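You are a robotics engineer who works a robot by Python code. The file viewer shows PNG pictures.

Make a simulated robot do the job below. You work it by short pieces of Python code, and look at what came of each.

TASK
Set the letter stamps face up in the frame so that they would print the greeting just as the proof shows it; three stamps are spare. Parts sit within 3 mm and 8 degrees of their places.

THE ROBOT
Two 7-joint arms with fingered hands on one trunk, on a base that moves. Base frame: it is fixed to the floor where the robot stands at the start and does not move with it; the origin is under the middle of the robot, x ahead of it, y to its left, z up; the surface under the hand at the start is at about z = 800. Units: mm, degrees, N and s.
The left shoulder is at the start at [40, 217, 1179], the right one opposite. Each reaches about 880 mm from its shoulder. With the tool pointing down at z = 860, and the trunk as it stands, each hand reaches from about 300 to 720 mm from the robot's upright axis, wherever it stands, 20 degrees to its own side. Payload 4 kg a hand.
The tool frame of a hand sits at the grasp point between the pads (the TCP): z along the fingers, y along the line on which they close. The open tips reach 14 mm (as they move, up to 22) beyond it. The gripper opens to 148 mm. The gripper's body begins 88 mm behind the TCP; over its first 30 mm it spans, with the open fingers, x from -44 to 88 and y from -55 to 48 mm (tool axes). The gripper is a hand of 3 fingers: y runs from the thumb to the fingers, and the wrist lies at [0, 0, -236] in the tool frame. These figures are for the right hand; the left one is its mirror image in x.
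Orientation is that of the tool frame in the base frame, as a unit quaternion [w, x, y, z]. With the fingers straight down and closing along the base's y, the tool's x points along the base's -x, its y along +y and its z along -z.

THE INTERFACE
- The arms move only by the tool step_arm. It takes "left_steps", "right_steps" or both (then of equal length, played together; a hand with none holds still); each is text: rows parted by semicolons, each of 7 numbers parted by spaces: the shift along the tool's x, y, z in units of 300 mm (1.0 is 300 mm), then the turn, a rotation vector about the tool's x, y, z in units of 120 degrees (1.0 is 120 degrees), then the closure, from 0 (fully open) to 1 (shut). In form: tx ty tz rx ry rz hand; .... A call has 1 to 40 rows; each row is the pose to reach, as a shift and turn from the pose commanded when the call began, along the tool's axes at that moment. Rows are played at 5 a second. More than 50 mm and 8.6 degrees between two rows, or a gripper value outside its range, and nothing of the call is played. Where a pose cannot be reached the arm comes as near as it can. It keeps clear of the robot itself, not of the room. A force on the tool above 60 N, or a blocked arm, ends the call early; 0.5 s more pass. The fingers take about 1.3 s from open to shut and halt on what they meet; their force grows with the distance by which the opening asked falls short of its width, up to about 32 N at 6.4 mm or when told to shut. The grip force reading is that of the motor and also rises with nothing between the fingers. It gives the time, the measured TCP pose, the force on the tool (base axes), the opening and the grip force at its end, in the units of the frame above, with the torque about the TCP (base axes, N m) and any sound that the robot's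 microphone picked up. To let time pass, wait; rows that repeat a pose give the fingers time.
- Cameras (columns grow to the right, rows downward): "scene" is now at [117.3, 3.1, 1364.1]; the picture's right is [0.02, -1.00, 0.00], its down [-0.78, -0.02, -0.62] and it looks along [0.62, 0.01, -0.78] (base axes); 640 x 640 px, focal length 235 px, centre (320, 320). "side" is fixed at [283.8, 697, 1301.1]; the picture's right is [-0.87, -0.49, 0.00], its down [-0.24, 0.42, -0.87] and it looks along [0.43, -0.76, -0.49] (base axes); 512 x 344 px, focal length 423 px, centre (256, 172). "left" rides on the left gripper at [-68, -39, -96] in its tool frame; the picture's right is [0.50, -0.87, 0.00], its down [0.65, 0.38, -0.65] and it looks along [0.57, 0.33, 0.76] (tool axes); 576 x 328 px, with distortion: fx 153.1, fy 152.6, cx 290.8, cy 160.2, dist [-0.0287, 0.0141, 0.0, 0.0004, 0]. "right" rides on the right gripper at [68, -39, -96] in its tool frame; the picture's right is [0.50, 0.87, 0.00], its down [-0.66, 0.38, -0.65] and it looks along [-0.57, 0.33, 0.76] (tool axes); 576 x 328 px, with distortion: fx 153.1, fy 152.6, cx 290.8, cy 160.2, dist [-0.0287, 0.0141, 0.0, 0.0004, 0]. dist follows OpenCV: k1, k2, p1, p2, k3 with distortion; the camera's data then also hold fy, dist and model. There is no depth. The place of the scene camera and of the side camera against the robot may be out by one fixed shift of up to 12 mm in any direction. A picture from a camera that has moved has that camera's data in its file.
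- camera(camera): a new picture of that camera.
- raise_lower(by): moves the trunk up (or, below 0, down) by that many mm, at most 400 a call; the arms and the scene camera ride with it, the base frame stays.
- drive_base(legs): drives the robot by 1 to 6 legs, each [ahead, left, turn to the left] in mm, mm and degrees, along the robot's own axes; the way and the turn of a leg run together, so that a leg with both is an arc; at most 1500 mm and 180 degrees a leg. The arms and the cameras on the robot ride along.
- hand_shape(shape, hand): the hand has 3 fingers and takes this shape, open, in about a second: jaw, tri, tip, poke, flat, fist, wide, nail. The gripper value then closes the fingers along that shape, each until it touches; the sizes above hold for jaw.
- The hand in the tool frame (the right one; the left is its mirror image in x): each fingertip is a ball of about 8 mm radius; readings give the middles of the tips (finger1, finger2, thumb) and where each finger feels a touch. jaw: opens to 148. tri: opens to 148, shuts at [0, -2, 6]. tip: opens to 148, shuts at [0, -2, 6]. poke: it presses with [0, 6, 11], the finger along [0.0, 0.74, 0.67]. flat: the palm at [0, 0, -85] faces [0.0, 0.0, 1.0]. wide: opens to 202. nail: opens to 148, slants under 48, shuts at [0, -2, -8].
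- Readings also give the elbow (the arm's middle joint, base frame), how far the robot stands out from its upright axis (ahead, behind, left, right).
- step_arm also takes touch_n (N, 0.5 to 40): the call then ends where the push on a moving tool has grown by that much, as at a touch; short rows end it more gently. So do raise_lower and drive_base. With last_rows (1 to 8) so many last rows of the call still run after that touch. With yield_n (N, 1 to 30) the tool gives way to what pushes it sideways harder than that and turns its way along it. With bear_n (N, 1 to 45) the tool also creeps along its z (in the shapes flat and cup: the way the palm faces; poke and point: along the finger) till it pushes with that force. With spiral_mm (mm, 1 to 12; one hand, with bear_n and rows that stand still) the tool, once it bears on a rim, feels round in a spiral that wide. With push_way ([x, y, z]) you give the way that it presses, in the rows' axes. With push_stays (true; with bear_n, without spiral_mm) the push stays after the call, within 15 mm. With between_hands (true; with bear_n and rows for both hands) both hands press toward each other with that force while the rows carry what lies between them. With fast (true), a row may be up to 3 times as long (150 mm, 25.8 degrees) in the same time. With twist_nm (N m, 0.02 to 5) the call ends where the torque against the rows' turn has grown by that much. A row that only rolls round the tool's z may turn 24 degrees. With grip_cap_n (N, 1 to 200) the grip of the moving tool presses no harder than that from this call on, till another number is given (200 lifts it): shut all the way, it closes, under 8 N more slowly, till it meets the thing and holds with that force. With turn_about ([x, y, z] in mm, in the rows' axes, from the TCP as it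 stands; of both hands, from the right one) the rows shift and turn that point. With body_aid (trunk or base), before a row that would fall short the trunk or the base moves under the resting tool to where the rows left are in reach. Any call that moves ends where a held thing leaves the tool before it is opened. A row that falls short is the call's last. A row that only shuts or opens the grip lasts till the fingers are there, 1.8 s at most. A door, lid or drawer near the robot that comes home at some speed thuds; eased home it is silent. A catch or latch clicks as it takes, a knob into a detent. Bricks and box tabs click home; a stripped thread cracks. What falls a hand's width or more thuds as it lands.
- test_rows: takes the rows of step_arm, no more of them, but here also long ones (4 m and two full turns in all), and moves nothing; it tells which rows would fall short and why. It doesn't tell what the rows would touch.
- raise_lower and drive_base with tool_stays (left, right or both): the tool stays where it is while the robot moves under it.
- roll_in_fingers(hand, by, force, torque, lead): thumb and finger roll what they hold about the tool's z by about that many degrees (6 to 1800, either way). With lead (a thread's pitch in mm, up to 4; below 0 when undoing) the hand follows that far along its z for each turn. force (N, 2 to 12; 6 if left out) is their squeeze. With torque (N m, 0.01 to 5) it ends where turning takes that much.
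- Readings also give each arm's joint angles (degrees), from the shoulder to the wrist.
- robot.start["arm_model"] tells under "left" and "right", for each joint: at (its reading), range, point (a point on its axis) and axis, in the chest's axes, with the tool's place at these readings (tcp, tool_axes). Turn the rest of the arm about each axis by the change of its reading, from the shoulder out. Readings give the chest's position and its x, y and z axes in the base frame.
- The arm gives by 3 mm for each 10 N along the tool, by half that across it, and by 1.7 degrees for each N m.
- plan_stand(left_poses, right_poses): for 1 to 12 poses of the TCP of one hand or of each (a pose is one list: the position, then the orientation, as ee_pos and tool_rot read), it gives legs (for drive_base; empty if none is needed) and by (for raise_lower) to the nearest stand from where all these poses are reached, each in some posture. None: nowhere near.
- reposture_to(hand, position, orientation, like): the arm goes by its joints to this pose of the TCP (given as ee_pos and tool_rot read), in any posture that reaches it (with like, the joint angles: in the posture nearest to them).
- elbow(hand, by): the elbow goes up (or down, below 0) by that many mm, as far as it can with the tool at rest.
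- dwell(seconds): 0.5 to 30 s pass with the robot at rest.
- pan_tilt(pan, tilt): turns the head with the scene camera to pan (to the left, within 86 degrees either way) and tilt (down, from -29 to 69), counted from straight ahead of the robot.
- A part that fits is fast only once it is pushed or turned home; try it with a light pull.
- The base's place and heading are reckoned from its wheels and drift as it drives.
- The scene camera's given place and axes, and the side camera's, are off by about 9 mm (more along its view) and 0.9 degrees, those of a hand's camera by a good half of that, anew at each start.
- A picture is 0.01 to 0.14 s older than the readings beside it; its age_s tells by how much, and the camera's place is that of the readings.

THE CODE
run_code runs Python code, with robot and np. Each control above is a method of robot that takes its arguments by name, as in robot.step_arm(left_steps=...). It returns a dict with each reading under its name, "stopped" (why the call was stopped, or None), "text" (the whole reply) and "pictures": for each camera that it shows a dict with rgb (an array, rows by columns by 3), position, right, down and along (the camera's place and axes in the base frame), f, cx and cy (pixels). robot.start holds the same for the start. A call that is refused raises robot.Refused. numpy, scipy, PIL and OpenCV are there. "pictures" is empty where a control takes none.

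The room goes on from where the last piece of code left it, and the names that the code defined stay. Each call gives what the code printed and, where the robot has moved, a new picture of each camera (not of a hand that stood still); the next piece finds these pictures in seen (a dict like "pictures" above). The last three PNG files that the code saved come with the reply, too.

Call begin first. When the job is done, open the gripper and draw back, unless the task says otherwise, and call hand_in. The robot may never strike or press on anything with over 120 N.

Request:
begin()

```text
The code runs in /workdir/runs/start0.
t: 0.0
left_ee_pos: [369.3, 264.0, 1081.5]
left_tool_rot: [0.0, -0.001, 1.0, 0.0]
left_contact_force: [0.9, -1.0, 1.2]
left_ft_torque: [0.03, 0.0, 0.05]
left_gripper_width: 147.7
left_grip_force: 0.0
left_shape: jaw
left_fingertips: [[-71.0, 40.7, 5.5], [71.2, 40.8, 6.1], [-0.3, -82.6, 5.3]]
left_joint angles: [111.8, 57.6, -87.9, 125.8, -111.5, 123.6, -62.8]
left_elbow: [244.9, 508.0, 1263.7]
right_ee_pos: [441.4, -98.8, 1035.7]
right_tool_rot: [-0.002, 0.001, 1.0, 0.0]
right_contact_force: [0.0, -0.7, 0.1]
right_ft_torque: [0.0, -0.03, -0.04]
right_gripper_width: 147.8
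right_grip_force: 0.1
right_shape: jaw
right_fingertips: [[70.5, 41.2, 7.0], [-70.7, 40.4, 6.5], [0.0, -82.2, 5.3]]
right_joint angles: [96.3, 28.9, -80.4, 110.1, -123.8, 124.1, 129.4]
right_elbow: [371.4, -365.7, 1222.5]
trunk travel left (down, up): [-350.0, 156.0]
robot x, y, heading: [2.2, -0.6, -0.0]
stands out: [524.0, 276.0, 574.0, 431.0]
chest position: [4.6, 1.1, 1179.5]
chest axes: [[1.0, 0.0, -0.0042], [0.0, 1.0, -0.0008], [0.0042, 0.0008, 1.0]]
head pan, tilt: [1.2, 51.1]
at 0 s; pictures: scene, right, left, side
```

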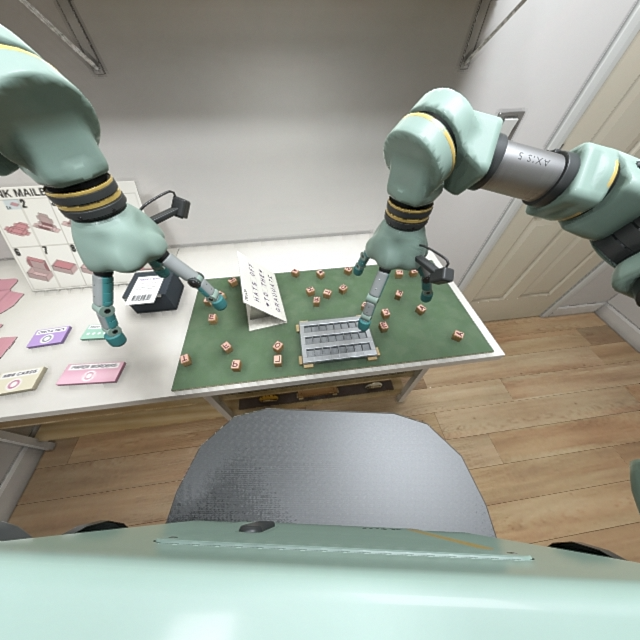

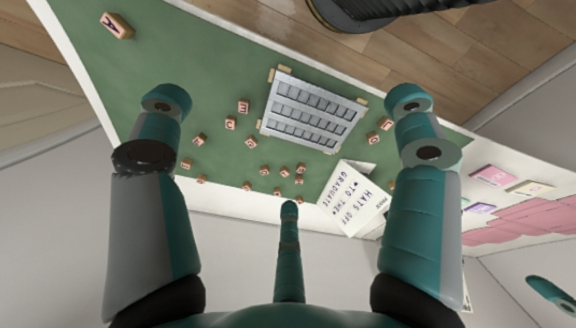

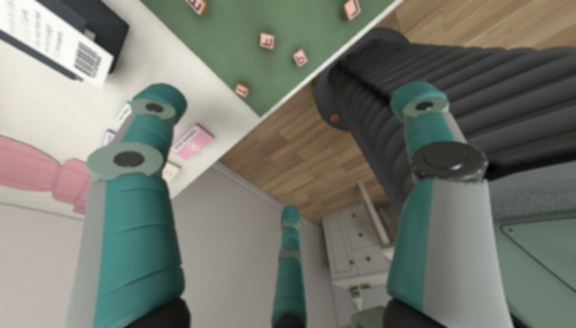

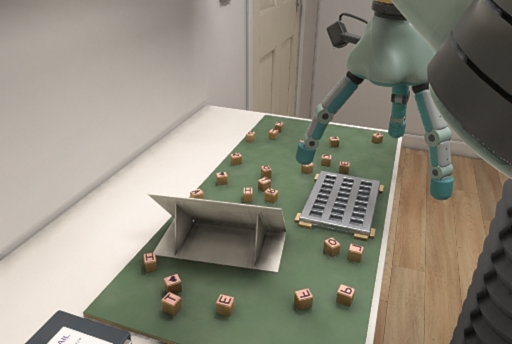

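```python
from PIL import Image
import cv2, time
S=robot.start
print(S.keys())
for k,p in S['pictures'].items():
    print(k,{a:(b if a!='rgb' else b.shape) for a,b in p.items()})
print(S['arm_model'])
def up(img,box,s,name):
    x0,y0,x1,y1=box
    c=img[y0:y1,x0:x1]
    Image.fromarray(c).resize((int(c.shape[1]*s),int(c.shape[0]*s)),Image.LANCZOS).save(name)
P=S['pictures']
up(P['scene']['rgb'],(160,230,510,410),4,'a.png')
up(P['right']['rgb'],(160,40,420,260),5,'b.png')
up(P['side']['rgb'],(110,100,420,344),4,'c.png')
```

```text
dict_keys(['stopped', 'text', 't', 'left_ee_pos', 'left_tool_rot', 'left_contact_force', 'left_ft_torque', 'left_gripper_width', 'left_grip_force', 'left_shape', 'left_fingertips', 'left_joint angles', 'left_elbow', 'right_ee_pos', 'right_tool_rot', 'right_contact_force', 'right_ft_torque', 'right_gripper_width', 'right_grip_force', 'right_shape', 'right_fingertips', 'right_joint angles', 'right_elbow', 'trunk travel left (down, up)', 'robot x, y, heading', 'stands out', 'chest position', 'chest axes', 'head pan, tilt', 'pictures', 'arm_model'])
scene {'position': array([ 117.3,    3.1, 1364.1]), 'right': array([ 2.140e-02, -9.998e-01,  7.000e-04]), 'down': array([-0.7806, -0.0171, -0.6248]), 'along': array([ 0.6247,  0.0128, -0.7808]), 'f': 235.1, 'cx': 320.0, 'cy': 320.0, 'age_s': 0.092, 'rgb': (640, 640, 3)}
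right {'position': array([ 373.1, -136.6, 1129.5]), 'right': array([-4.986e-01,  8.668e-01, -6.000e-04]), 'down': array([0.6559, 0.3778, 0.6536]), 'along': array([ 0.5667,  0.3255, -0.7569]), 'f': 153.1, 'cx': 290.8, 'cy': 160.2, 'fy': 152.6, 'dist': array([-0.0287,  0.0141,  0.    ,  0.0004,  0.    ]), 'model': 'radial', 'age_s': 0.096, 'rgb': (328, 576, 3)}
left {'position': array([ 436.5,  223.1, 1174.8]), 'right': array([-0.5005, -0.8658,  0.0021]), 'down': array([-0.6544,  0.3799,  0.6538]), 'along': array([-0.5668,  0.3258, -0.7567]), 'f': 153.1, 'cx': 290.8, 'cy': 160.2, 'fy': 152.6, 'dist': array([-0.0287,  0.0141,  0.    ,  0.0004,  0.    ]), 'model': 'radial', 'age_s': 0.08, 'rgb': (328, 576, 3)}
side {'position': array([ 283.8,  697. , 1301.1]), 'right': array([-0.8718, -0.4899,  0.    ]), 'down': array([-0.2384,  0.4242, -0.8737]), 'along': array([ 0.428 , -0.7616, -0.4866]), 'f': 423.2, 'cx': 256.0, 'cy': 172.0, 'age_s': 0.091, 'rgb': (344, 512, 3)}
{'left': {'at': [111.78, 57.62, -87.91, 125.79, -111.51, 123.55, -62.8], 'range': [[-66.0, 170.0], [-23.0, 147.0], [-147.0, 147.0], [2.0, 144.0], [-164.0, 164.0], [-164.0, 164.0], [-172.0, 172.0]], 'point': [[35.0, 145.5, 1.1], [35.0, 215.6, 1.1], [89.4, 308.1, 23.2], [239.5, 507.9, 85.2], [294.7, 436.6, 111.0], [357.6, 261.3, 142.4], [358.1, 261.3, 87.4]], 'axis': [[0.0, -1.0, -0.0008], [-0.3749, -0.0007, 0.9271], [-0.4965, -0.8443, -0.2015], [0.4032, -0.0188, -0.9149], [-0.3333, 0.9281, -0.1659], [0.3919, 0.7697, 0.5039], [-0.0076, -0.001, 1.0]], 'slides': [False, False, False, False, False, False, False], 'tcp': [359.4, 261.5, -93.3], 'tool_axes': [[-1.0, -0.0001, -0.0076], [-0.0002, 1.0, 0.001], [0.0076, 0.001, -1.0]]}, 'right': {'at': [96.26, 28.91, -80.41, 110.15, -123.77, 124.06, 129.37], 'range': [[-66.0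, 170.0], [-23.0, 147.0], [-147.0, 147.0], [2.0, 144.0], [-164.0, 164.0], [-164.0, 164.0], [-172.0, 172.0]], 'point': [[35.0, -147.3, 0.9], [35.0, -217.5, 0.8], [130.3, -270.5, 11.6], [366.4, -368.1, 43.5], [406.9, -286.0, 63.9], [431.0, -101.5, 96.6], [431.3, -101.4, 41.6]], 'axis': [[0.0, -1.0, -0.0008], [0.1133, 0.0008, -0.9936], [0.8698, -0.4835, 0.0988], [-0.1917, -0.1467, 0.9704], [0.1273, 0.9767, 0.1728], [-0.5445, 0.6719, -0.5021], [0.0062, 0.0022, -1.0]], 'slides': [False, False, False, False, False, False, False], 'tcp': [432.4, -101.0, -139.1], 'tool_axes': [[-1.0, 0.0025, -0.0062], [0.0025, 1.0, 0.0022], [0.0062, 0.0022, -1.0]]}}
at 0 s; pictures: a.png, b.png, c.png
```

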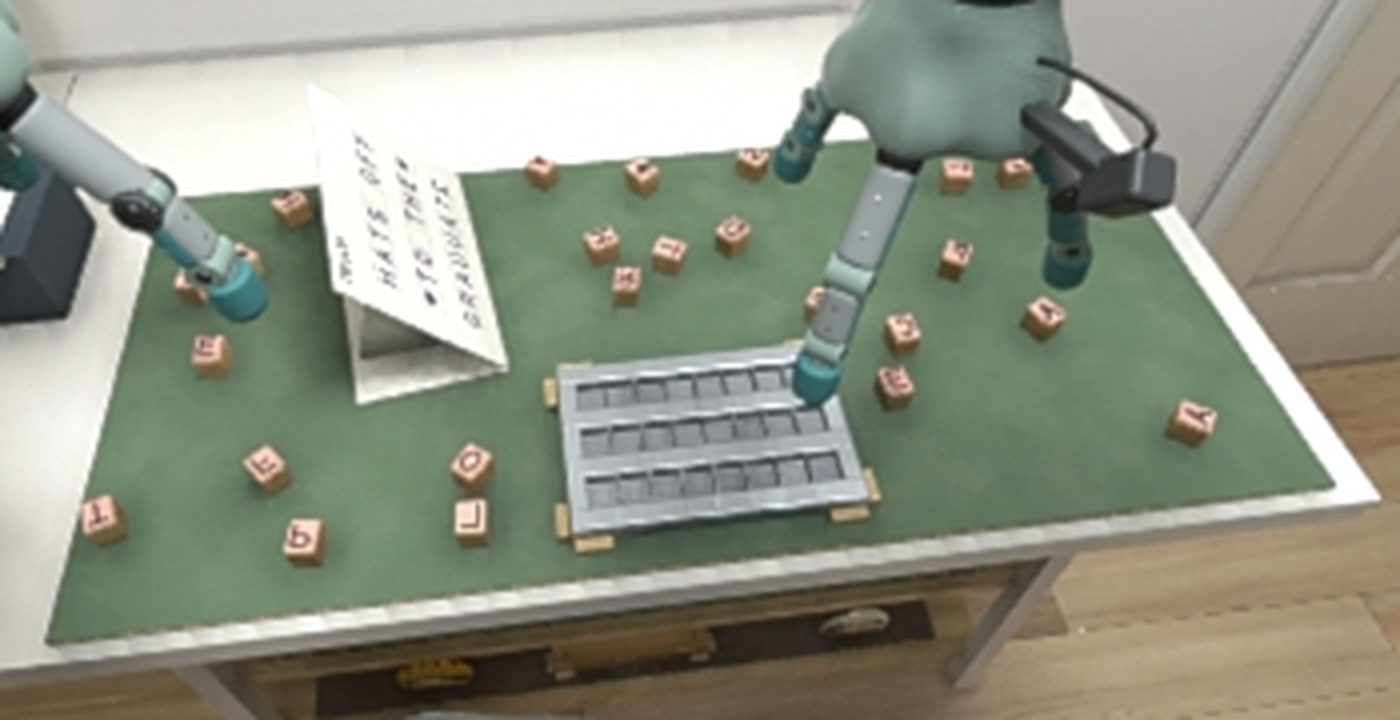

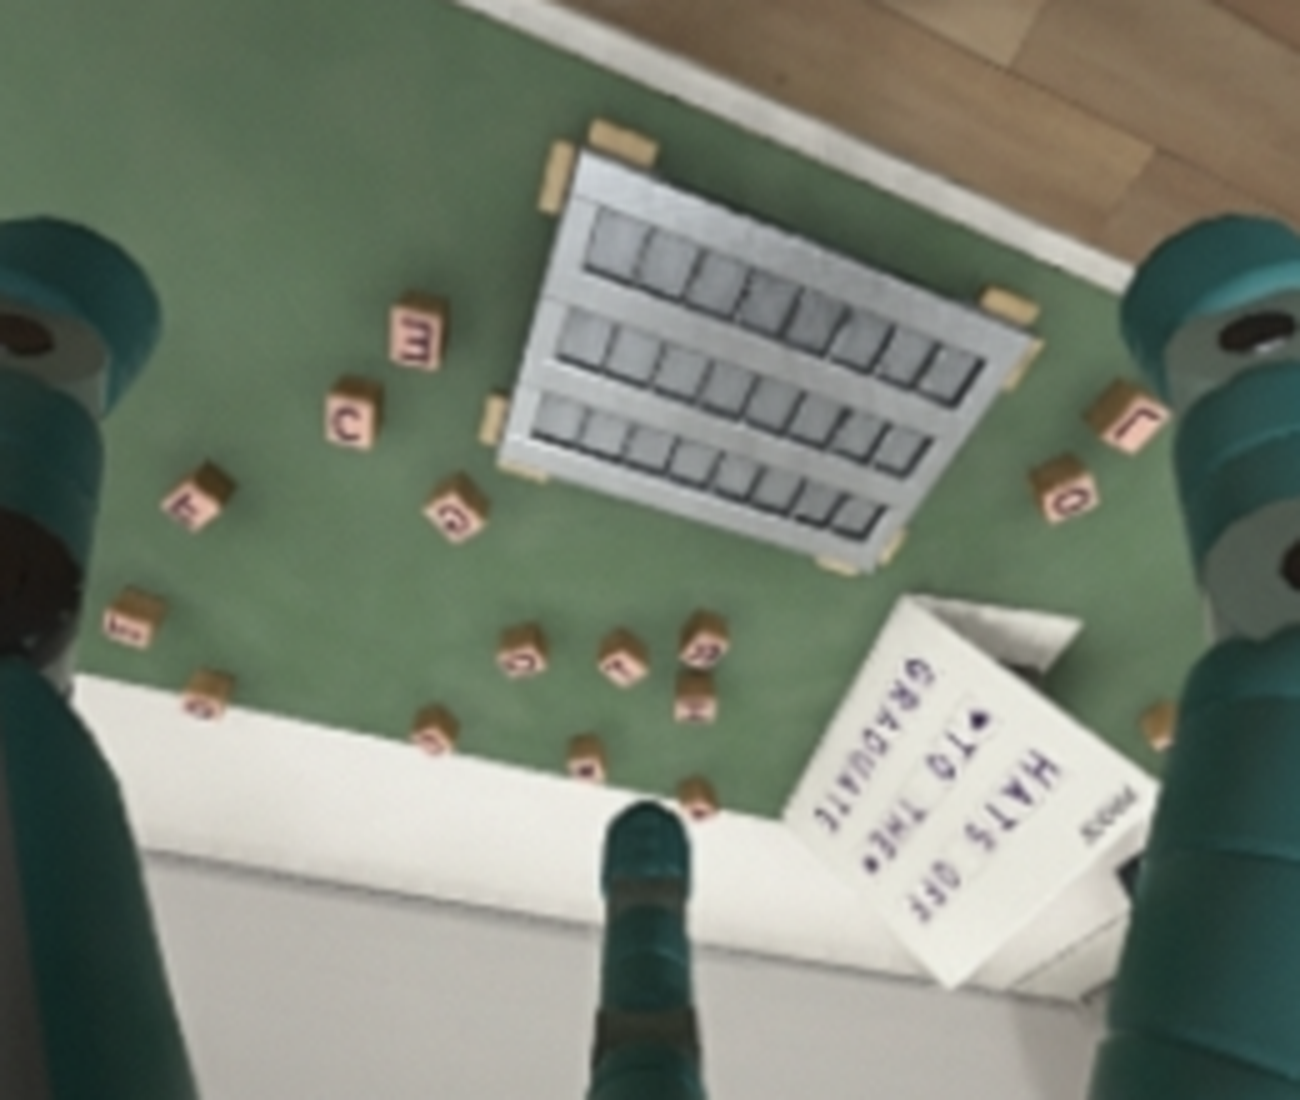

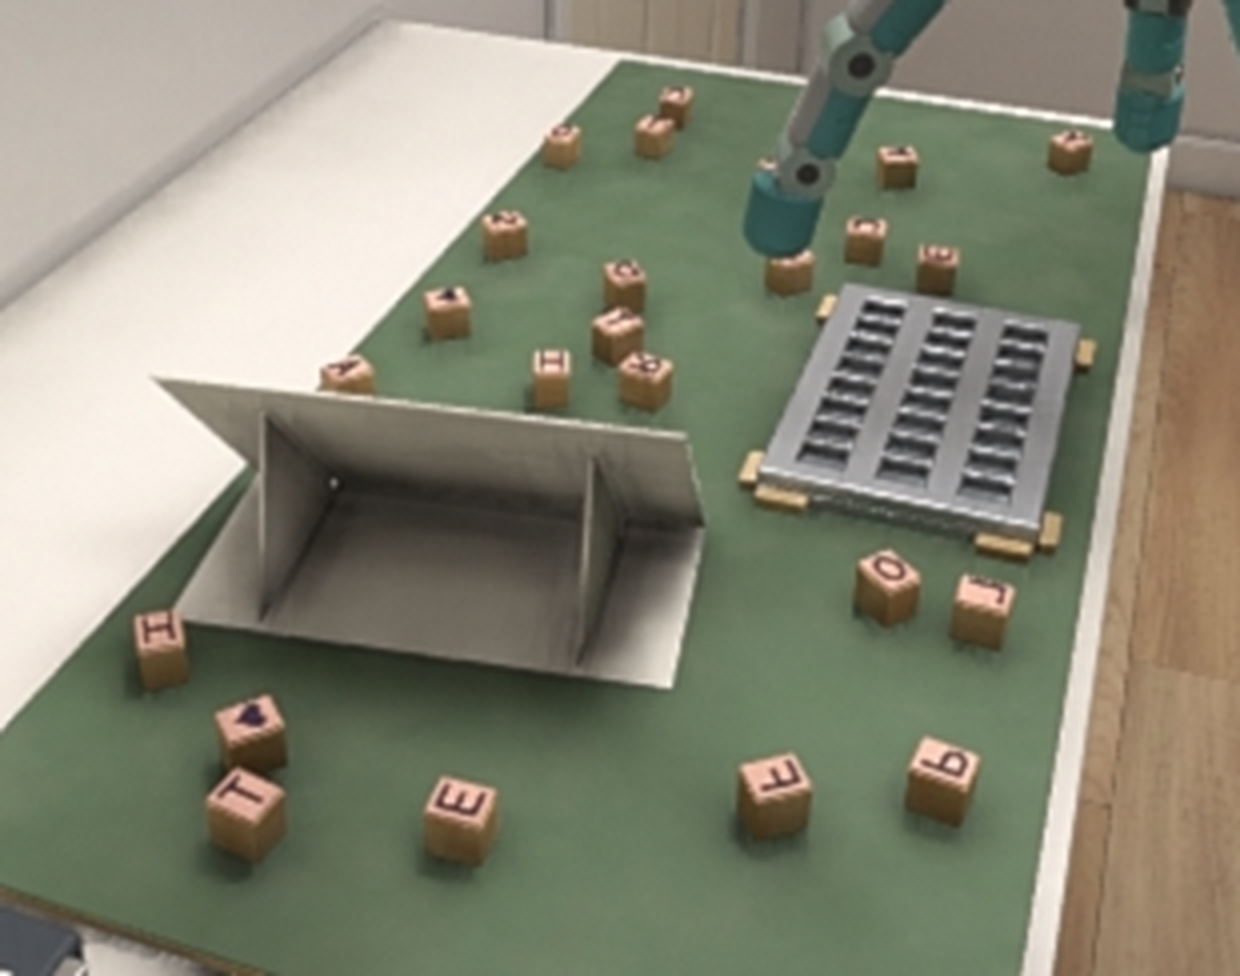

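```python
src = r'''
import numpy as np, cv2, pickle, time
from PIL import Image, ImageDraw
from scipy.spatial.transform import Rotation as Rot
np.set_printoptions(precision=2,suppress=True,linewidth=160)
def q2R(q): 
    q=np.array(q,float); return Rot.from_quat([q[1],q[2],q[3],q[0]]).as_matrix()
def R2q(R):
    q=Rot.from_matrix(R).as_quat(); return [float(q[3]),float(q[0]),float(q[1]),float(q[2])]
R0=np.diag([-1.,1.,-1.])
def Rz(a): return Rot.from_euler('z',a,degrees=True).as_matrix()
def Rx(a): return Rot.from_euler('x',a,degrees=True).as_matrix()
def Ry(a): return Rot.from_euler('y',a,degrees=True).as_matrix()
def Rdown(yaw): return Rz(yaw)@R0
def yaw_of(R):
    M=R@R0.T; return np.degrees(np.arctan2(M[1,0]-M[0,1],M[0,0]+M[1,1]))
def camK(p):
    K=np.array([[p['f'],0,p['cx']],[0,p.get('fy',p['f']),p['cy']],[0,0,1.]])
    d=np.array(p.get('dist',np.zeros(5)),float)
    return K,d
def camR(p):
    M=np.array([p['right'],p['down'],p['along']],float).T
    u,s,vt=np.linalg.svd(M); return u@vt
def proj(p,X):
    X=np.atleast_2d(np.array(X,float)); K,d=camK(p)
    c=(X-p['position'])@camR(p)
    x=c[:,0]/c[:,2]; y=c[:,1]/c[:,2]; r2=x*x+y*y
    k=1+d[0]*r2+d[1]*r2*r2+d[4]*r2**3
    xd=x*k+2*d[2]*x*y+d[3]*(r2+2*x*x); yd=y*k+d[2]*(r2+2*y*y)+2*d[3]*x*y
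    uv=np.stack([K[0,0]*xd+K[0,2],K[1,1]*yd+K[1,2]],1)
    uv[c[:,2]<=1]=-1e4
    return uv
def rays(p,uv):
    uv=np.atleast_2d(np.array(uv,float)); K,d=camK(p)
    n=cv2.undistortPointsIter(uv.reshape(-1,1,2),K,d,None,None,(cv2.TERM_CRITERIA_COUNT|cv2.TERM_CRITERIA_EPS,50,1e-9)).reshape(-1,2) if hasattr(cv2,'undistortPointsIter') else cv2.undistortPoints(uv.reshape(-1,1,2),K,d).reshape(-1,2)
    v=np.c_[n,np.ones(len(n))]@camR(p).T
    return v/np.linalg.norm(v,axis=1,keepdims=True)
def hit(p,uv,z):
    v=rays(p,uv); t=(z-p['position'][2])/v[:,2]
    return p['position']+v*t[:,None]
def up(img,box,s,name):
    x0,y0,x1,y1=box
    c=img[y0:y1,x0:x1]
    Image.fromarray(c).resize((int(c.shape[1]*s),int(c.shape[0]*s)),Image.LANCZOS).save(name)
def ortho(p,c,half,z,res,yaw=0):
    # top view: image up = base +x (turned by yaw), image right = base -y
    hx,hy=(half,half) if np.isscalar(half) else half
    H=int(round(2*hx*res)); W=int(round(2*hy*res))
    a=hx-(np.arange(H)+.5)/res; b=hy-(np.arange(W)+.5)/res
    A,B=np.meshgrid(a,b,indexing='ij')
    cs,sn=np.cos(np.radians(yaw)),np.sin(np.radians(yaw))
    X=np.stack([c[0]+cs*A-sn*B,c[1]+sn*A+cs*B,np.full_like(A,z)],-1).reshape(-1,3)
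    uv=(proj(p,X)-PIX0).reshape(H,W,2).astype(np.float32)
    return cv2.remap(p['rgb'],uv[...,0],uv[...,1],cv2.INTER_CUBIC)
PIX0=0.5
def sv(img,name): Image.fromarray(np.clip(img,0,255).astype(np.uint8)).save(name)
def tri(obs):
    A=np.zeros((3,3)); b=np.zeros(3)
    for p,uv in obs:
        v=rays(p,uv)[0]; M=np.eye(3)-np.outer(v,v); A+=M; b+=M@p['position']
    return np.linalg.solve(A,b)
'''
open('h1.py','w').write(src); exec(src)
P=S['pictures']
def sc(u,v): return (160+u/4,230+v/4)
def rc(u,v): return (160+u/5,40+v/5)
def sd(u,v): return (110+u/4,100+v/4)
for n,a,b,c in [('nearL',(572,535),(1035,338),(1040,525)),('farL',(557,367),(872,570),(760,470)),('nearR',(870,497),(582,152),(1080,325)),('O',(472,463),(1068,500),(888,570)),('E',(896,380),(417,338),(938,255))]:
    print(n,tri([(P['scene'],sc(*a)),(P['right'],rc(*b))]),tri([(P['scene'],sc(*a)),(P['side'],sd(*c))]),tri([(P['side'],sd(*c)),(P['right'],rc(*b))]))
for u in [(48,642),(1335,487),(165,198),(310,85),(340,292),(508,370),(460,172),(358,403)]:
    print(u,hit(P['scene'],sc(*u),800))
sv(ortho(P['scene'],(540,0),(200,420),820,1.6),'a.png')
print(cv2.__version__)
```

```text
nearL [399.45  51.56 834.79] [405.3   51.69 828.66] [403.39  54.33 831.72]
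farL [520.95  68.37 845.04] [538.    71.97 828.16] [530.77  78.02 830.25]
nearR [ 427.34 -134.33  843.91] [ 438.66 -142.16  826.  ] [ 434.98 -131.43  832.95]
O [444.91 118.88 842.14] [453.77 121.53 833.13] [449.83 124.75 835.67]
E [ 503.42 -158.18  867.13] [ 531.5  -171.69  831.99] [ 525.1  -159.06  838.16]
(48, 642) [[336.95 374.12 800.  ]]
(1335, 487) [[ 466.37 -472.1   800.  ]]
(165, 198) [[744.09 439.26 800.  ]]
(310, 85) [[914.4  350.67 800.  ]]
(340, 292) [[634.23 258.38 800.  ]]
(508, 370) [[556.66 112.67 800.  ]]
(460, 172) [[785.13 181.61 800.  ]]
(358, 403) [[523.24 220.38 800.  ]]
4.12.0
at 0 s; pictures: a.png
```

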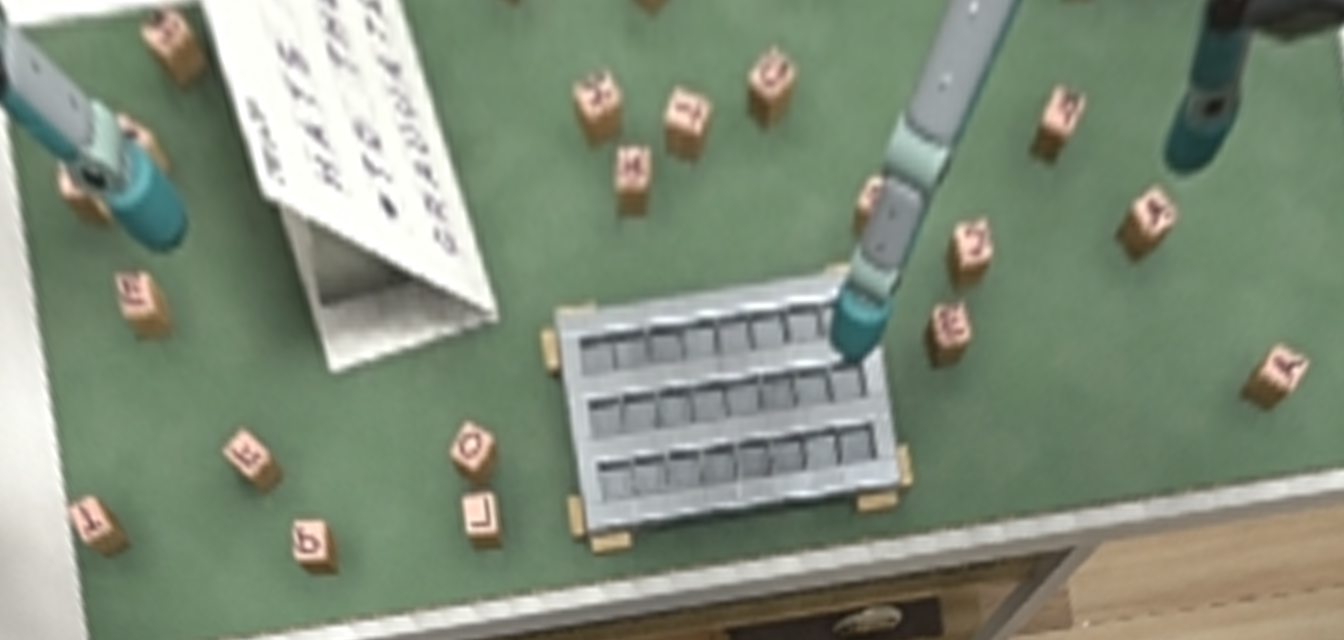

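```python
src2 = r'''
ST={'r':None}
GR={'left':0.0,'right':0.0}
LOG=[]
def upd(r):
    ST['r']=r
    if r.get('stopped'): print('STOPPED:',r['stopped'])
    return r
def pose(h):
    r=ST['r']; return np.array(r[h+'_ee_pos'],float), q2R(r[h+'_tool_rot'])
def rowstr(rows): return '; '.join(' '.join('%.6f'%v for v in r) for r in rows)
def mkrows(h,wps,step=30.,astep=7.,base=None):
    # wps: list of (pos,R,grip); straight lines
    p0,Rs=pose(h) if base is None else base
    pp,Rp,gp=p0,Rs,GR[h]; rows=[]
    for w in wps:
        p,R,g=w[:3]; st=w[3] if len(w)>3 else step
        p=pp if p is None else np.array(p,float); R=Rp if R is None else R; g=gp if g is None else g
        rv=Rot.from_matrix(Rp.T@R).as_rotvec()
        n=max(1,int(np.ceil(np.linalg.norm(p-pp)/st)),int(np.ceil(np.degrees(np.linalg.norm(rv))/astep)))
        for i in range(1,n+1):
            s=i/n; pi=pp+(p-pp)*s; Ri=Rp@Rot.from_rotvec(rv*s).as_matrix()
            rows.append(list(Rs.T@(pi-p0)/300)+list(np.degrees(Rot.from_matrix(Rs.T@Ri).as_rotvec())/120)+[gp+(g-gp)*s])
        pp,Rp,gp=p,R,g
    return rows
def play(h,rows,**kw):
    r=robot.step_arm(**{h+'_steps':rowstr(rows)},**kw); GR[h]=rows[-1][6]
    return upd(r)
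def mv(h,p=None,R=None,g=None,step=30.,astep=7.,**kw):
    return play(h,mkrows(h,[(p,R,g)],step,astep),**kw)
def test(h,wps,step=45.,astep=8.):
    return robot.test_rows(**{h+'_steps':rowstr(mkrows(h,wps,step,astep))})
def grip(h,g,**kw): return play(h,[[0,0,0,0,0,0,g]],**kw)
def show(h):
    r=ST['r']; p,R=pose(h)
    print(h,'t',r['t'],'p',p,'yaw %.1f'%yaw_of(R),'z',R[:,2],'F',r[h+'_contact_force'],'w',r[h+'_gripper_width'],'gf',r[h+'_grip_force'],'J',r[h+'_joint angles'])
def cam(c):
    r=robot.camera(camera=c); return r['pictures'][c]
'''
open('h2.py','w').write(src2); exec(src2)
ST['r']=S
for sh in ['tip','tri','nail','jaw']:
    r=upd(robot.hand_shape(shape=sh,hand='right')); GR['right']=0
    print(sh,0,r['right_gripper_width'],r['right_fingertips'])
    for g in [0.5,0.7,0.8,0.87,1.0]:
        r=grip('right',g)
        print(sh,g,r['right_gripper_width'],r['right_fingertips'],r['right_grip_force'])
        if g==0.8: globals()['im_'+sh]=r['pictures']
print(r['text'])
sv(np.vstack([np.hstack([im_tip['right']['rgb'],im_tri['right']['rgb']]),np.hstack([im_nail['right']['rgb'],im_jaw['right']['rgb']])]),'a.png')
sv(cv2.resize(np.hstack([x['side']['rgb'][:230,290:460] for x in (im_tip,im_tri,im_nail,im_jaw)]),None,fx=2,fy=2,interpolation=cv2.INTER_CUBIC),'b.png')
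```

```text
tip 0 147.8 [[70.5, 41.2, 7.0], [-70.7, 40.4, 6.5], [0.0, -82.2, 5.3]]
tip 0.5 73.2 [[37.8, 21.2, 6.2], [-38.0, 21.9, 5.5], [0.1, -45.2, 6.2]] 0.1
tip 0.7 45.3 [[25.9, 15.0, 5.4], [-25.9, 15.1, 4.7], [-0.1, -29.8, 5.4]] 0.1
tip 0.8 28.2 [[15.0, 8.8, 4.3], [-15.3, 9.2, 4.6], [1.0, -17.7, 4.4]] 0.0
tip 0.87 17.8 [[12.1, 7.0, 3.7], [-12.4, 6.8, 3.9], [0.5, -14.4, 3.9]] 0.1
tip 1.0 0.2 [[4.4, 4.2, 4.9], [-4.6, 4.0, 5.0], [-0.3, -4.3, 4.5]] 32.4
tri 0 137.3 [[61.7, 35.5, 10.3], [-62.5, 36.9, 9.9], [0.7, -74.0, 8.8]]
tri 0.5 73.4 [[39.5, 22.3, 6.1], [-38.6, 22.4, 5.7], [-0.3, -44.9, 6.3]] 0.1
tri 0.7 42.0 [[25.5, 14.7, 6.3], [-24.9, 14.5, 6.6], [0.1, -30.0, 5.8]] 0.0
tri 0.8 28.4 [[16.4, 10.0, 4.7], [-17.3, 8.5, 5.2], [0.1, -21.6, 4.8]] 0.0
tri 0.87 17.3 [[10.3, 5.2, 2.5], [-9.7, 4.5, 3.8], [-0.2, -13.9, 3.8]] 0.0
tri 1.0 0.0 [[4.8, 3.0, 5.3], [-5.5, 3.8, 4.5], [0.1, -5.2, 4.8]] 31.9
nail 0 136.3 [[62.3, 36.3, 9.9], [-61.5, 35.9, 9.7], [-0.3, -76.4, 8.3]]
nail 0.5 71.7 [[37.8, 22.5, 6.0], [-38.7, 21.6, 5.8], [-0.1, -44.1, 5.8]] 0.0
nail 0.7 46.7 [[25.4, 15.3, -8.1], [-25.8, 14.8, -8.0], [-0.2, -31.5, -6.9]] 0.1
nail 0.8 25.3 [[16.0, 9.0, -8.6], [-15.8, 9.2, -8.7], [-1.2, -22.0, -6.8]] 0.0
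nail 0.87 19.5 [[15.6, 8.7, -9.1], [-15.2, 9.8, -8.8], [-0.3, -16.7, -7.8]] 0.1
nail 1.0 0.0 [[5.4, 4.2, -9.2], [-6.4, 3.4, -9.1], [-0.3, -5.7, -8.4]] 31.9
jaw 0 144.4 [[67.9, 38.4, 6.6], [-67.3, 39.1, 7.2], [0.4, -76.1, 8.3]]
jaw 0.5 73.7 [[39.1, 21.4, 6.2], [-37.9, 22.6, 5.9], [0.0, -44.6, 6.3]] 0.0
jaw 0.7 42.7 [[24.5, 14.2, 5.7], [-24.3, 13.6, 6.1], [-0.2, -30.3, 5.4]] 0.1
jaw 0.8 27.9 [[17.4, 9.5, 4.0], [-17.6, 9.4, 5.1], [-0.2, -21.3, 4.7]] 0.0
jaw 0.87 19.6 [[14.7, 8.0, 5.6], [-14.6, 9.8, 5.4], [-0.3, -16.5, 5.9]] 0.0
jaw 1.0 0.2 [[4.6, 4.3, 5.0], [-4.5, 4.2, 5.8], [0.0, -4.9, 5.3]] 32.1
t: 33.1
left_ee_pos: [369.6, 263.9, 1081.1]
left_tool_rot: [-0.001, -0.001, 1.0, -0.001]
left_contact_force: [-0.3, 0.0, -0.1]
left_mean force: [-0.27, 0.02, -0.04]
left_ft_torque: [0.0, 0.02, 0.01]
left_gripper_width: 147.7
left_grip_force: 0.0
left_shape: jaw
left_fingertips: [[-71.0, 40.7, 5.5], [71.2, 40.8, 6.1], [-0.3, -82.6, 5.3]]
left_joint angles: [111.7, 57.6, -87.9, 125.7, -111.5, 123.5, -62.8]
left_elbow: [244.9, 508.0, 1263.7]
right_ee_pos: [440.6, -99.9, 1036.6]
right_tool_rot: [-0.002, 0.001, 1.0, 0.0]
right_contact_force: [-0.2, -0.1, -0.2]
right_mean force: [-0.01, -0.11, -0.09]
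right_ft_torque: [-0.03, 0.03, -0.01]
right_gripper_width: 0.2
right_grip_force: 32.1
right_shape: jaw
right_fingertips: [[4.6, 4.3, 5.0], [-4.5, 4.2, 5.8], [0.0, -4.9, 5.3]]
right_joint angles: [96.4, 29.0, -80.4, 110.3, -123.6, 124.2, 129.4]
right_elbow: [373.5, -367.2, 1221.2]
right joints allow a turn about the tool's z of: [70.0, -310.0]
trunk travel left (down, up): [-350.0, 156.0]
robot x, y, heading: [2.2, -0.6, -0.0]
stands out: [501.0, 276.0, 574.0, 432.0]
chest position: [4.6, 1.1, 1179.5]
chest axes: [[1.0, 0.0, -0.0042], [0.0, 1.0, -0.0008], [0.0042, 0.0008, 1.0]]
head pan, tilt: [1.2, 51.1]
Traceback (most recent call last):
  File "code3", line 51, in <module>
    sv(np.vstack([np.hstack([im_tip['right']['rgb'],im_tri['right']['rgb']]),np.hstack([im_nail['right']['rgb'],im_jaw['right']['rgb']])]),'a.png')
                             ~~~~~~^^^^^^^^^
KeyError: 'right'
at 33 s; pictures: scene, right, side
```

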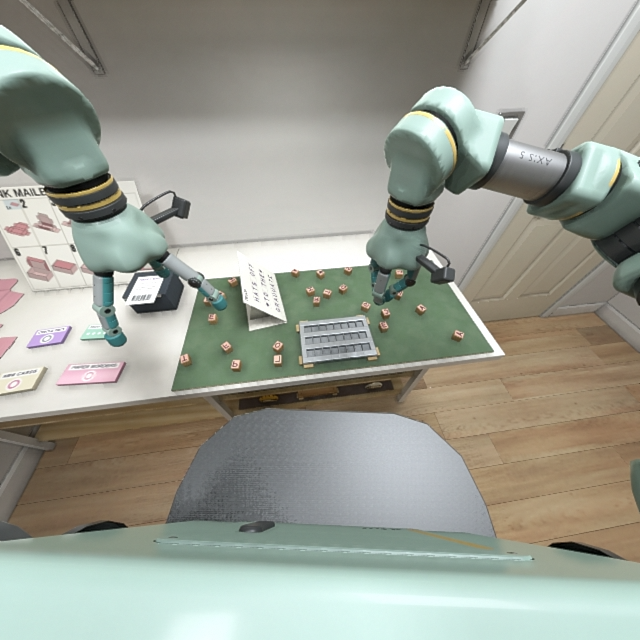

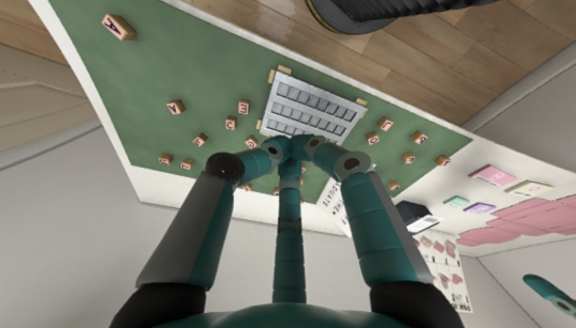

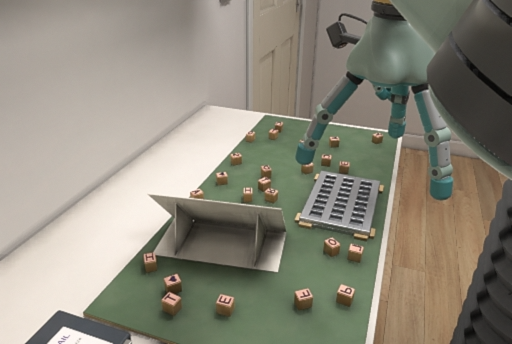

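```python
print(im_tip.keys())
print(tri([(P['scene'],sc(310,85)),(P['side'],sd(152,378))]),tri([(P['scene'],sc(340,292)),(P['side'],sd(687,433))]),tri([(P['scene'],sc(508,370)),(P['side'],sd(704,527))]),tri([(P['scene'],sc(358,403)),(P['side'],sd(672,688))]))
r=upd(robot.hand_shape(shape='tip',hand='right')); GR['right']=0
r=grip('right',0)
print(r['pictures'].keys())
print(test('right',[([470,-60,900],Rdown(0),0)])['text'])
print(robot.hand_shape(shape='tip',hand='left')['text'])
```

```text
dict_keys([])
[728.06 269.69 930.87] [516.46 199.6  930.36] [547.77 109.95 813.85] [512.87 214.8  814.52]
dict_keys([])
every row is in reach
right fingertips at the last pose, as now bent (base frame): [[399.0, -19.0, 894.0], [541.0, -19.0, 894.0], [470.0, -143.0, 894.0]]
t: 35.5
left_ee_pos: [369.6, 263.9, 1081.1]
left_tool_rot: [-0.001, -0.001, 1.0, -0.001]
left_contact_force: [0.3, -0.1, -0.3]
left_ft_torque: [-0.03, 0.0, 0.0]
left_gripper_width: 147.7
left_grip_force: 0.0
left_shape: tip
left_fingertips: [[-71.0, 40.7, 5.5], [71.2, 40.8, 6.1], [-0.3, -82.6, 5.3]]
left_joint angles: [111.7, 57.6, -87.9, 125.7, -111.5, 123.5, -62.8]
left_elbow: [244.9, 508.0, 1263.7]
right_ee_pos: [440.6, -99.9, 1036.6]
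right_tool_rot: [-0.002, 0.001, 1.0, 0.0]
right_contact_force: [0.7, -0.1, -0.2]
right_ft_torque: [0.0, -0.01, 0.0]
right_gripper_width: 147.8
right_grip_force: 0.0
right_shape: tip
right_fingertips: [[70.9, 41.3, 5.4], [-71.2, 41.2, 6.0], [0.7, -82.7, 6.0]]
right_joint angles: [96.4, 29.0, -80.4, 110.3, -123.6, 124.2, 129.4]
right_elbow: [373.5, -367.2, 1221.2]
trunk travel left (down, up): [-350.0, 156.0]
robot x, y, heading: [2.2, -0.6, -0.0]
stands out: [523.0, 276.0, 574.0, 432.0]
chest position: [4.6, 1.1, 1179.5]
chest axes: [[1.0, 0.0, -0.0042], [0.0, 1.0, -0.0008], [0.0042, 0.0008, 1.0]]
head pan, tilt: [1.2, 51.1]
at 35 s; pictures: scene, right, side
```

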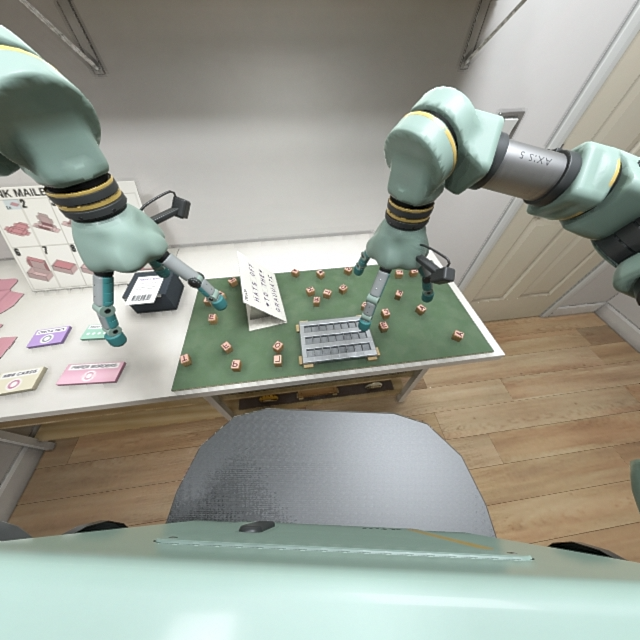

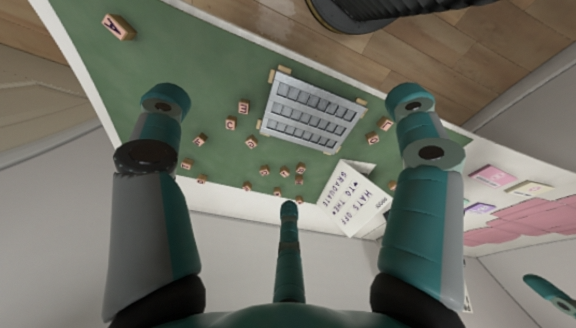

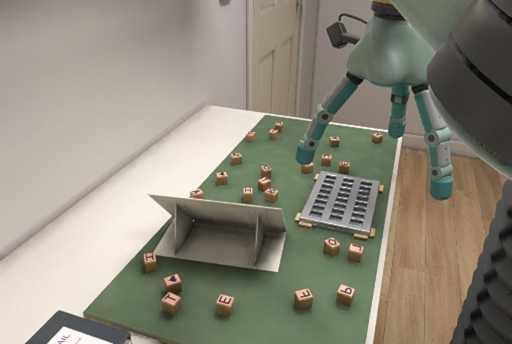

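```python
SN=[]
def snap(h,tag=''):
    r=robot.camera(camera=h); p=dict(r['pictures'][h])
    if h+'_ee_pos' in r: ST['r']=r
    if h in('left','right'):
        p['tp'],p['tR']=pose(h); p['tips']=np.array(ST['r'][h+'_fingertips']); p['w']=ST['r'][h+'_gripper_width']
    p['h']=h; p['tag']=tag; p['id']=len(SN); SN.append(p); return p
r=robot.camera(camera='right'); print(r.keys())
snap('right','s'); snap('left','s'); snap('scene','s'); snap('side','s')
mv('right',[480,-60,960],Rdown(0)); show('right'); snap('right','s')
mv('right',[480,-50,890],Rdown(0),step=20); show('right'); p=snap('right','s')
up(p['rgb'],(100,0,480,328),3,'a.png')
sv(ortho(p,(480,-40),(110,140),828,4,yaw=9),'b.png')
```

```text
dict_keys(['stopped', 'text', 'taken', 'pictures'])
right t 36.8 p [480.3 -62.5 959.8] yaw -0.1 z [-0. -0. -1.] F [0.5, 0.2, 0.2] w 147.8 gf 0.0 J [88.7, 22.3, -84.7, 100.6, -129.7, 116.7, 129.3]
right t 38.2 p [480.8 -49.2 891.6] yaw -0.1 z [ 0. -0. -1.] F [-0.1, -0.2, 0.5] w 147.8 gf 0.1 J [81.3, 20.3, -87.0, 98.8, -134.5, 111.2, 132.2]
at 38 s; pictures: scene, right, side, a.png, b.png
```

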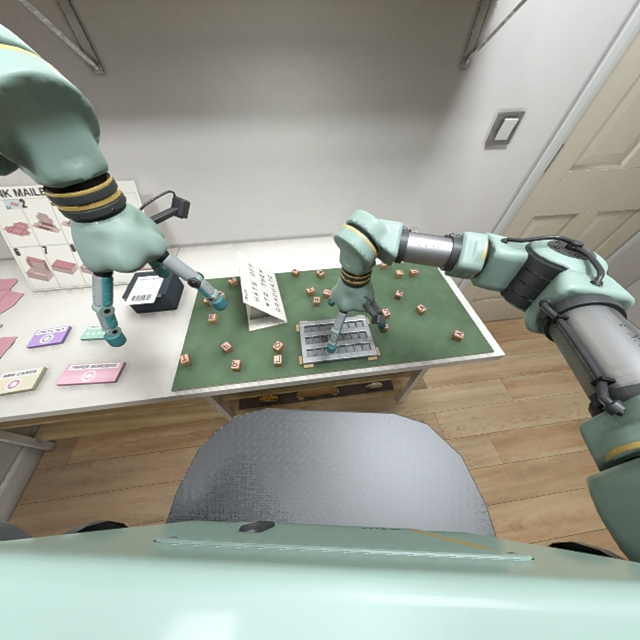

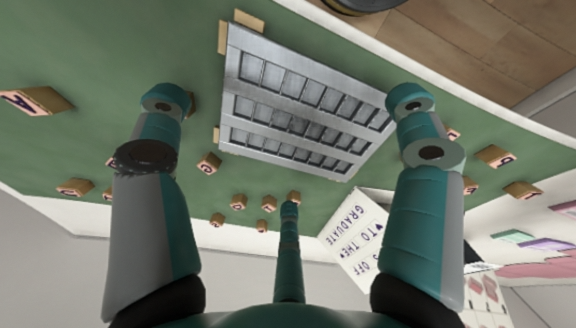

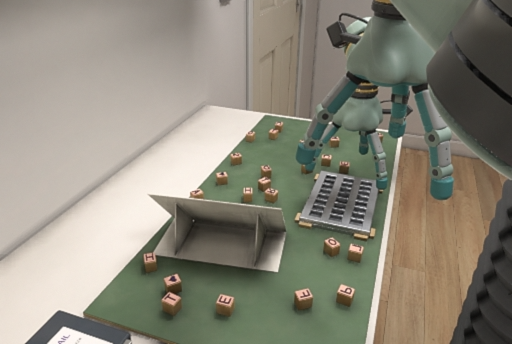

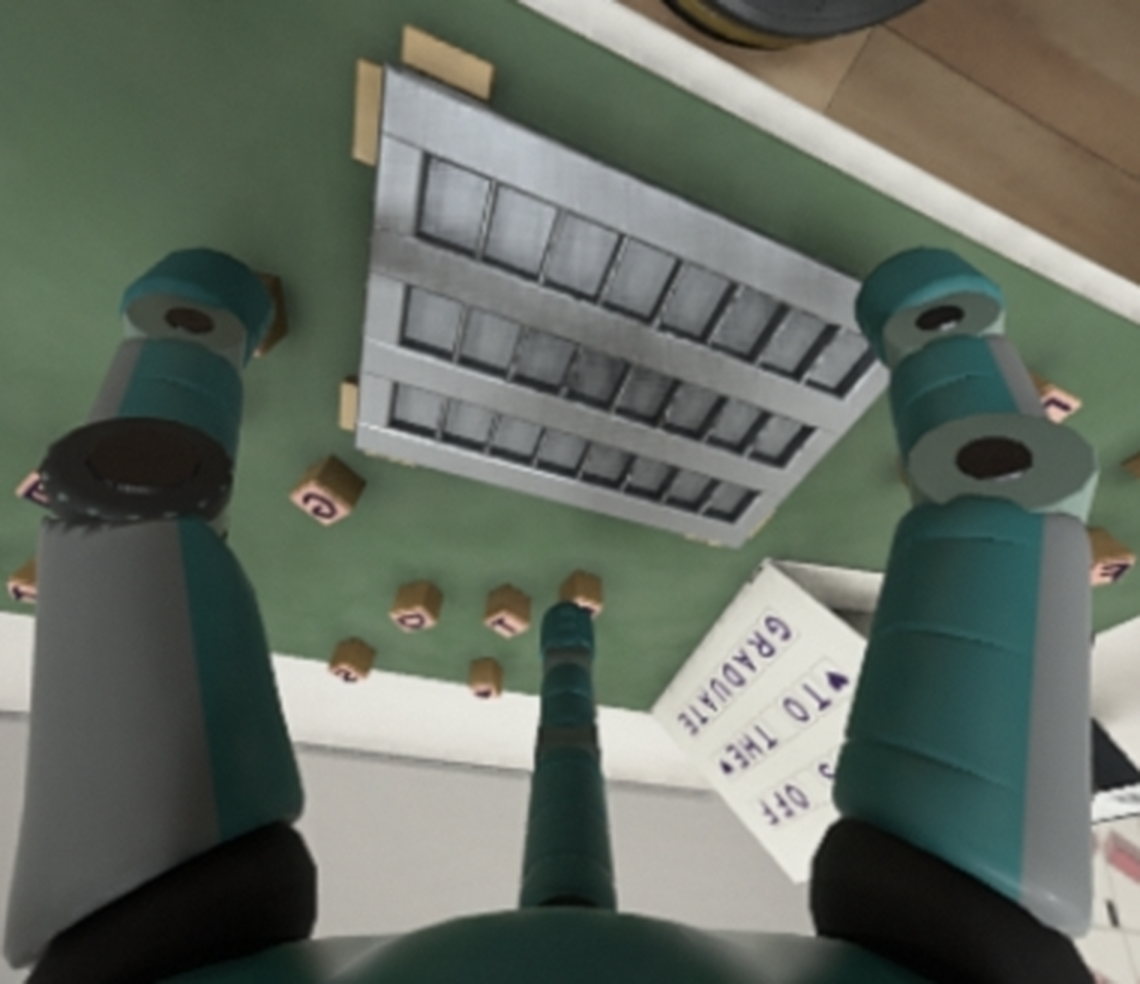

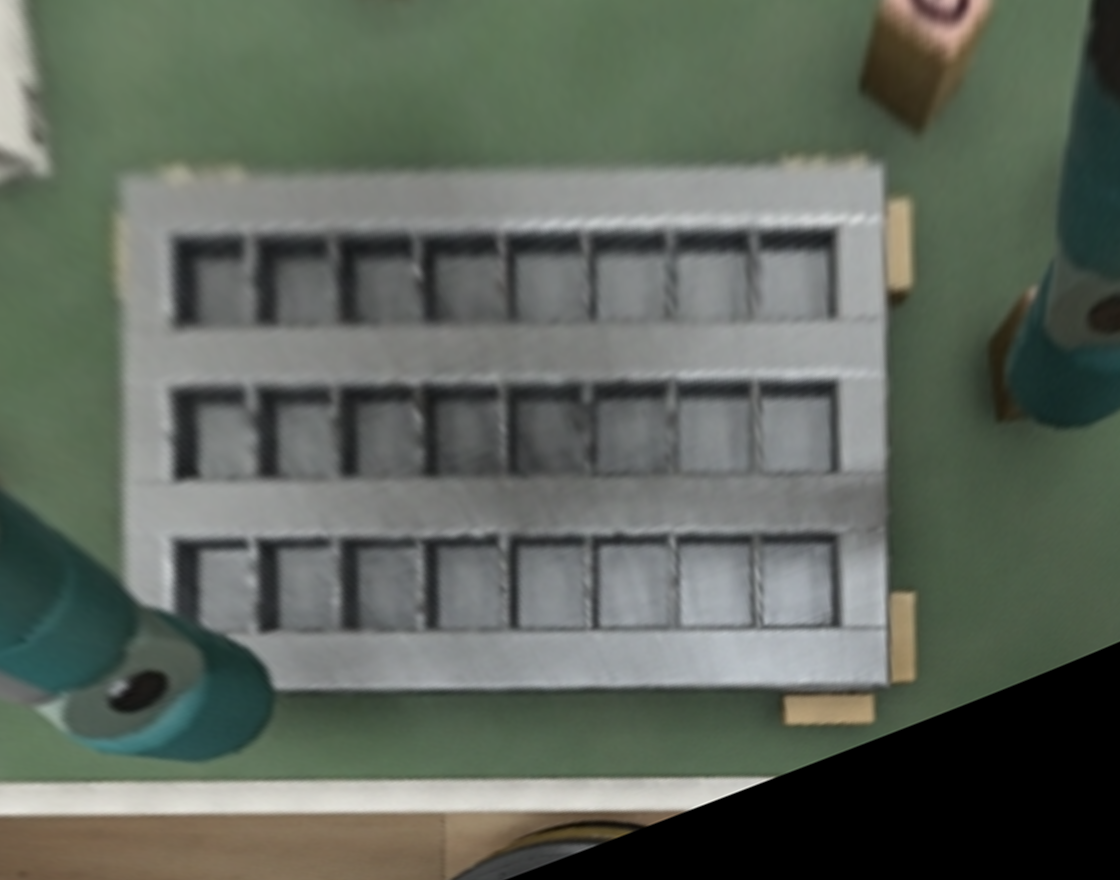

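```python
views=[([470,-20,900],-45),([480,-60,880],-20),([500,-90,880],25),([470,-50,900],60),([470,-50,890],100),([480,-40,890],145),([490,-50,900],190),([490,-60,890],235),([490,-70,930],280),([480,-60,960],190),([480,-60,960],100)]
ids=[]
for pp,y in views:
    t=test('right',[(pp,Rdown(y),0)])['text']
    if not t.startswith('every'): print(pp,y,t); continue
    mv('right',pp,Rdown(y),step=25,astep=8); upd(robot.dwell(seconds=0.5)); show('right'); ids.append(snap('right','cal')['id'])
ims=[ortho(SN[i],(480,-40),(90,120),828,1.8,yaw=9) for i in ids]
while len(ims)%3: ims.append(ims[0]*0)
sv(np.vstack([np.hstack(ims[i:i+3]) for i in range(0,len(ims),3)]),'a.png')
print(ids)
```

```text
right t 40.5 p [467.4 -19.2 897.1] yaw -44.9 z [-0.  0. -1.] F [0.1, -0.1, 0.1] w 147.8 gf 0.2 J [75.8, 15.8, -78.7, 99.0, -145.2, 122.9, 173.2]
right t 42.3 p [482.2 -60.6 879.9] yaw -20.0 z [ 0.  0. -1.] F [0.3, -0.9, -0.5] w 147.8 gf 0.0 J [77.1, 21.9, -83.1, 99.2, -139.9, 114.8, 148.1]
right t 44.5 p [500.5 -90.3 880.5] yaw 25.0 z [-0. -0. -1.] F [0.1, -0.1, 1.2] w 147.8 gf 0.0 J [82.7, 25.1, -90.4, 96.8, -130.6, 105.8, 103.5]
right t 46.4 p [467.3 -48.4 900. ] yaw 60.3 z [ 0.  0. -1.] F [-1.6, 0.6, 0.5] w 147.8 gf 0.1 J [87.3, 20.9, -94.2, 102.1, -126.1, 103.0, 79.1]
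right t 48.5 p [471.2 -48.7 891.2] yaw 99.8 z [-0.  0. -1.] F [-0.1, -0.2, 0.6] w 147.8 gf 0.2 J [90.3, 20.4, -99.9, 101.1, -120.9, 96.1, 41.8]
right t 50.8 p [480.5 -41.7 889.1] yaw 145.1 z [ 0.  0. -1.] F [-0.5, -0.2, 0.5] w 147.8 gf 0.0 J [93.8, 18.2, -105.2, 98.2, -115.2, 89.8, -2.2]
right t 53.1 p [488.1 -49.1 900.2] yaw -170.0 z [-0. -0. -1.] F [0.4, 0.3, 0.7] w 147.8 gf 0.1 J [98.1, 17.7, -109.5, 96.7, -109.1, 85.9, -48.3]
right t 55.4 p [491.3 -60.1 890.7] yaw -125.0 z [ 0.01  0.   -1.  ] F [-0.1, 0.8, 0.7] w 147.8 gf 0.1 J [99.6, 18.5, -113.9, 97.6, -106.8, 80.4, -91.8]
right t 57.7 p [489.5 -70.8 931.7] yaw -80.2 z [ 0.  0. -1.] F [0.3, -0.2, -0.4] w 147.8 gf 0.1 J [105.9, 19.7, -115.5, 99.0, -100.6, 80.8, -139.3]
right t 61.1 p [480.5 -60.3 957.2] yaw -169.9 z [-0.01  0.   -1.  ] F [-0.7, 0.9, -0.5] w 147.8 gf 0.1 J [105.4, 20.0, -109.0, 100.1, -103.6, 88.5, -50.1]
right t 64.6 p [481.6 -59.3 961.2] yaw 100.3 z [-0.    0.01 -1.  ] F [-0.7, 0.5, -0.1] w 147.8 gf 0.0 J [101.2, 21.3, -102.2, 100.2, -110.1, 95.9, 37.7]
[6, 7, 8, 9, 10, 11, 12, 13, 14, 15, 16]
at 65 s; pictures: scene, right, side, a.png
```

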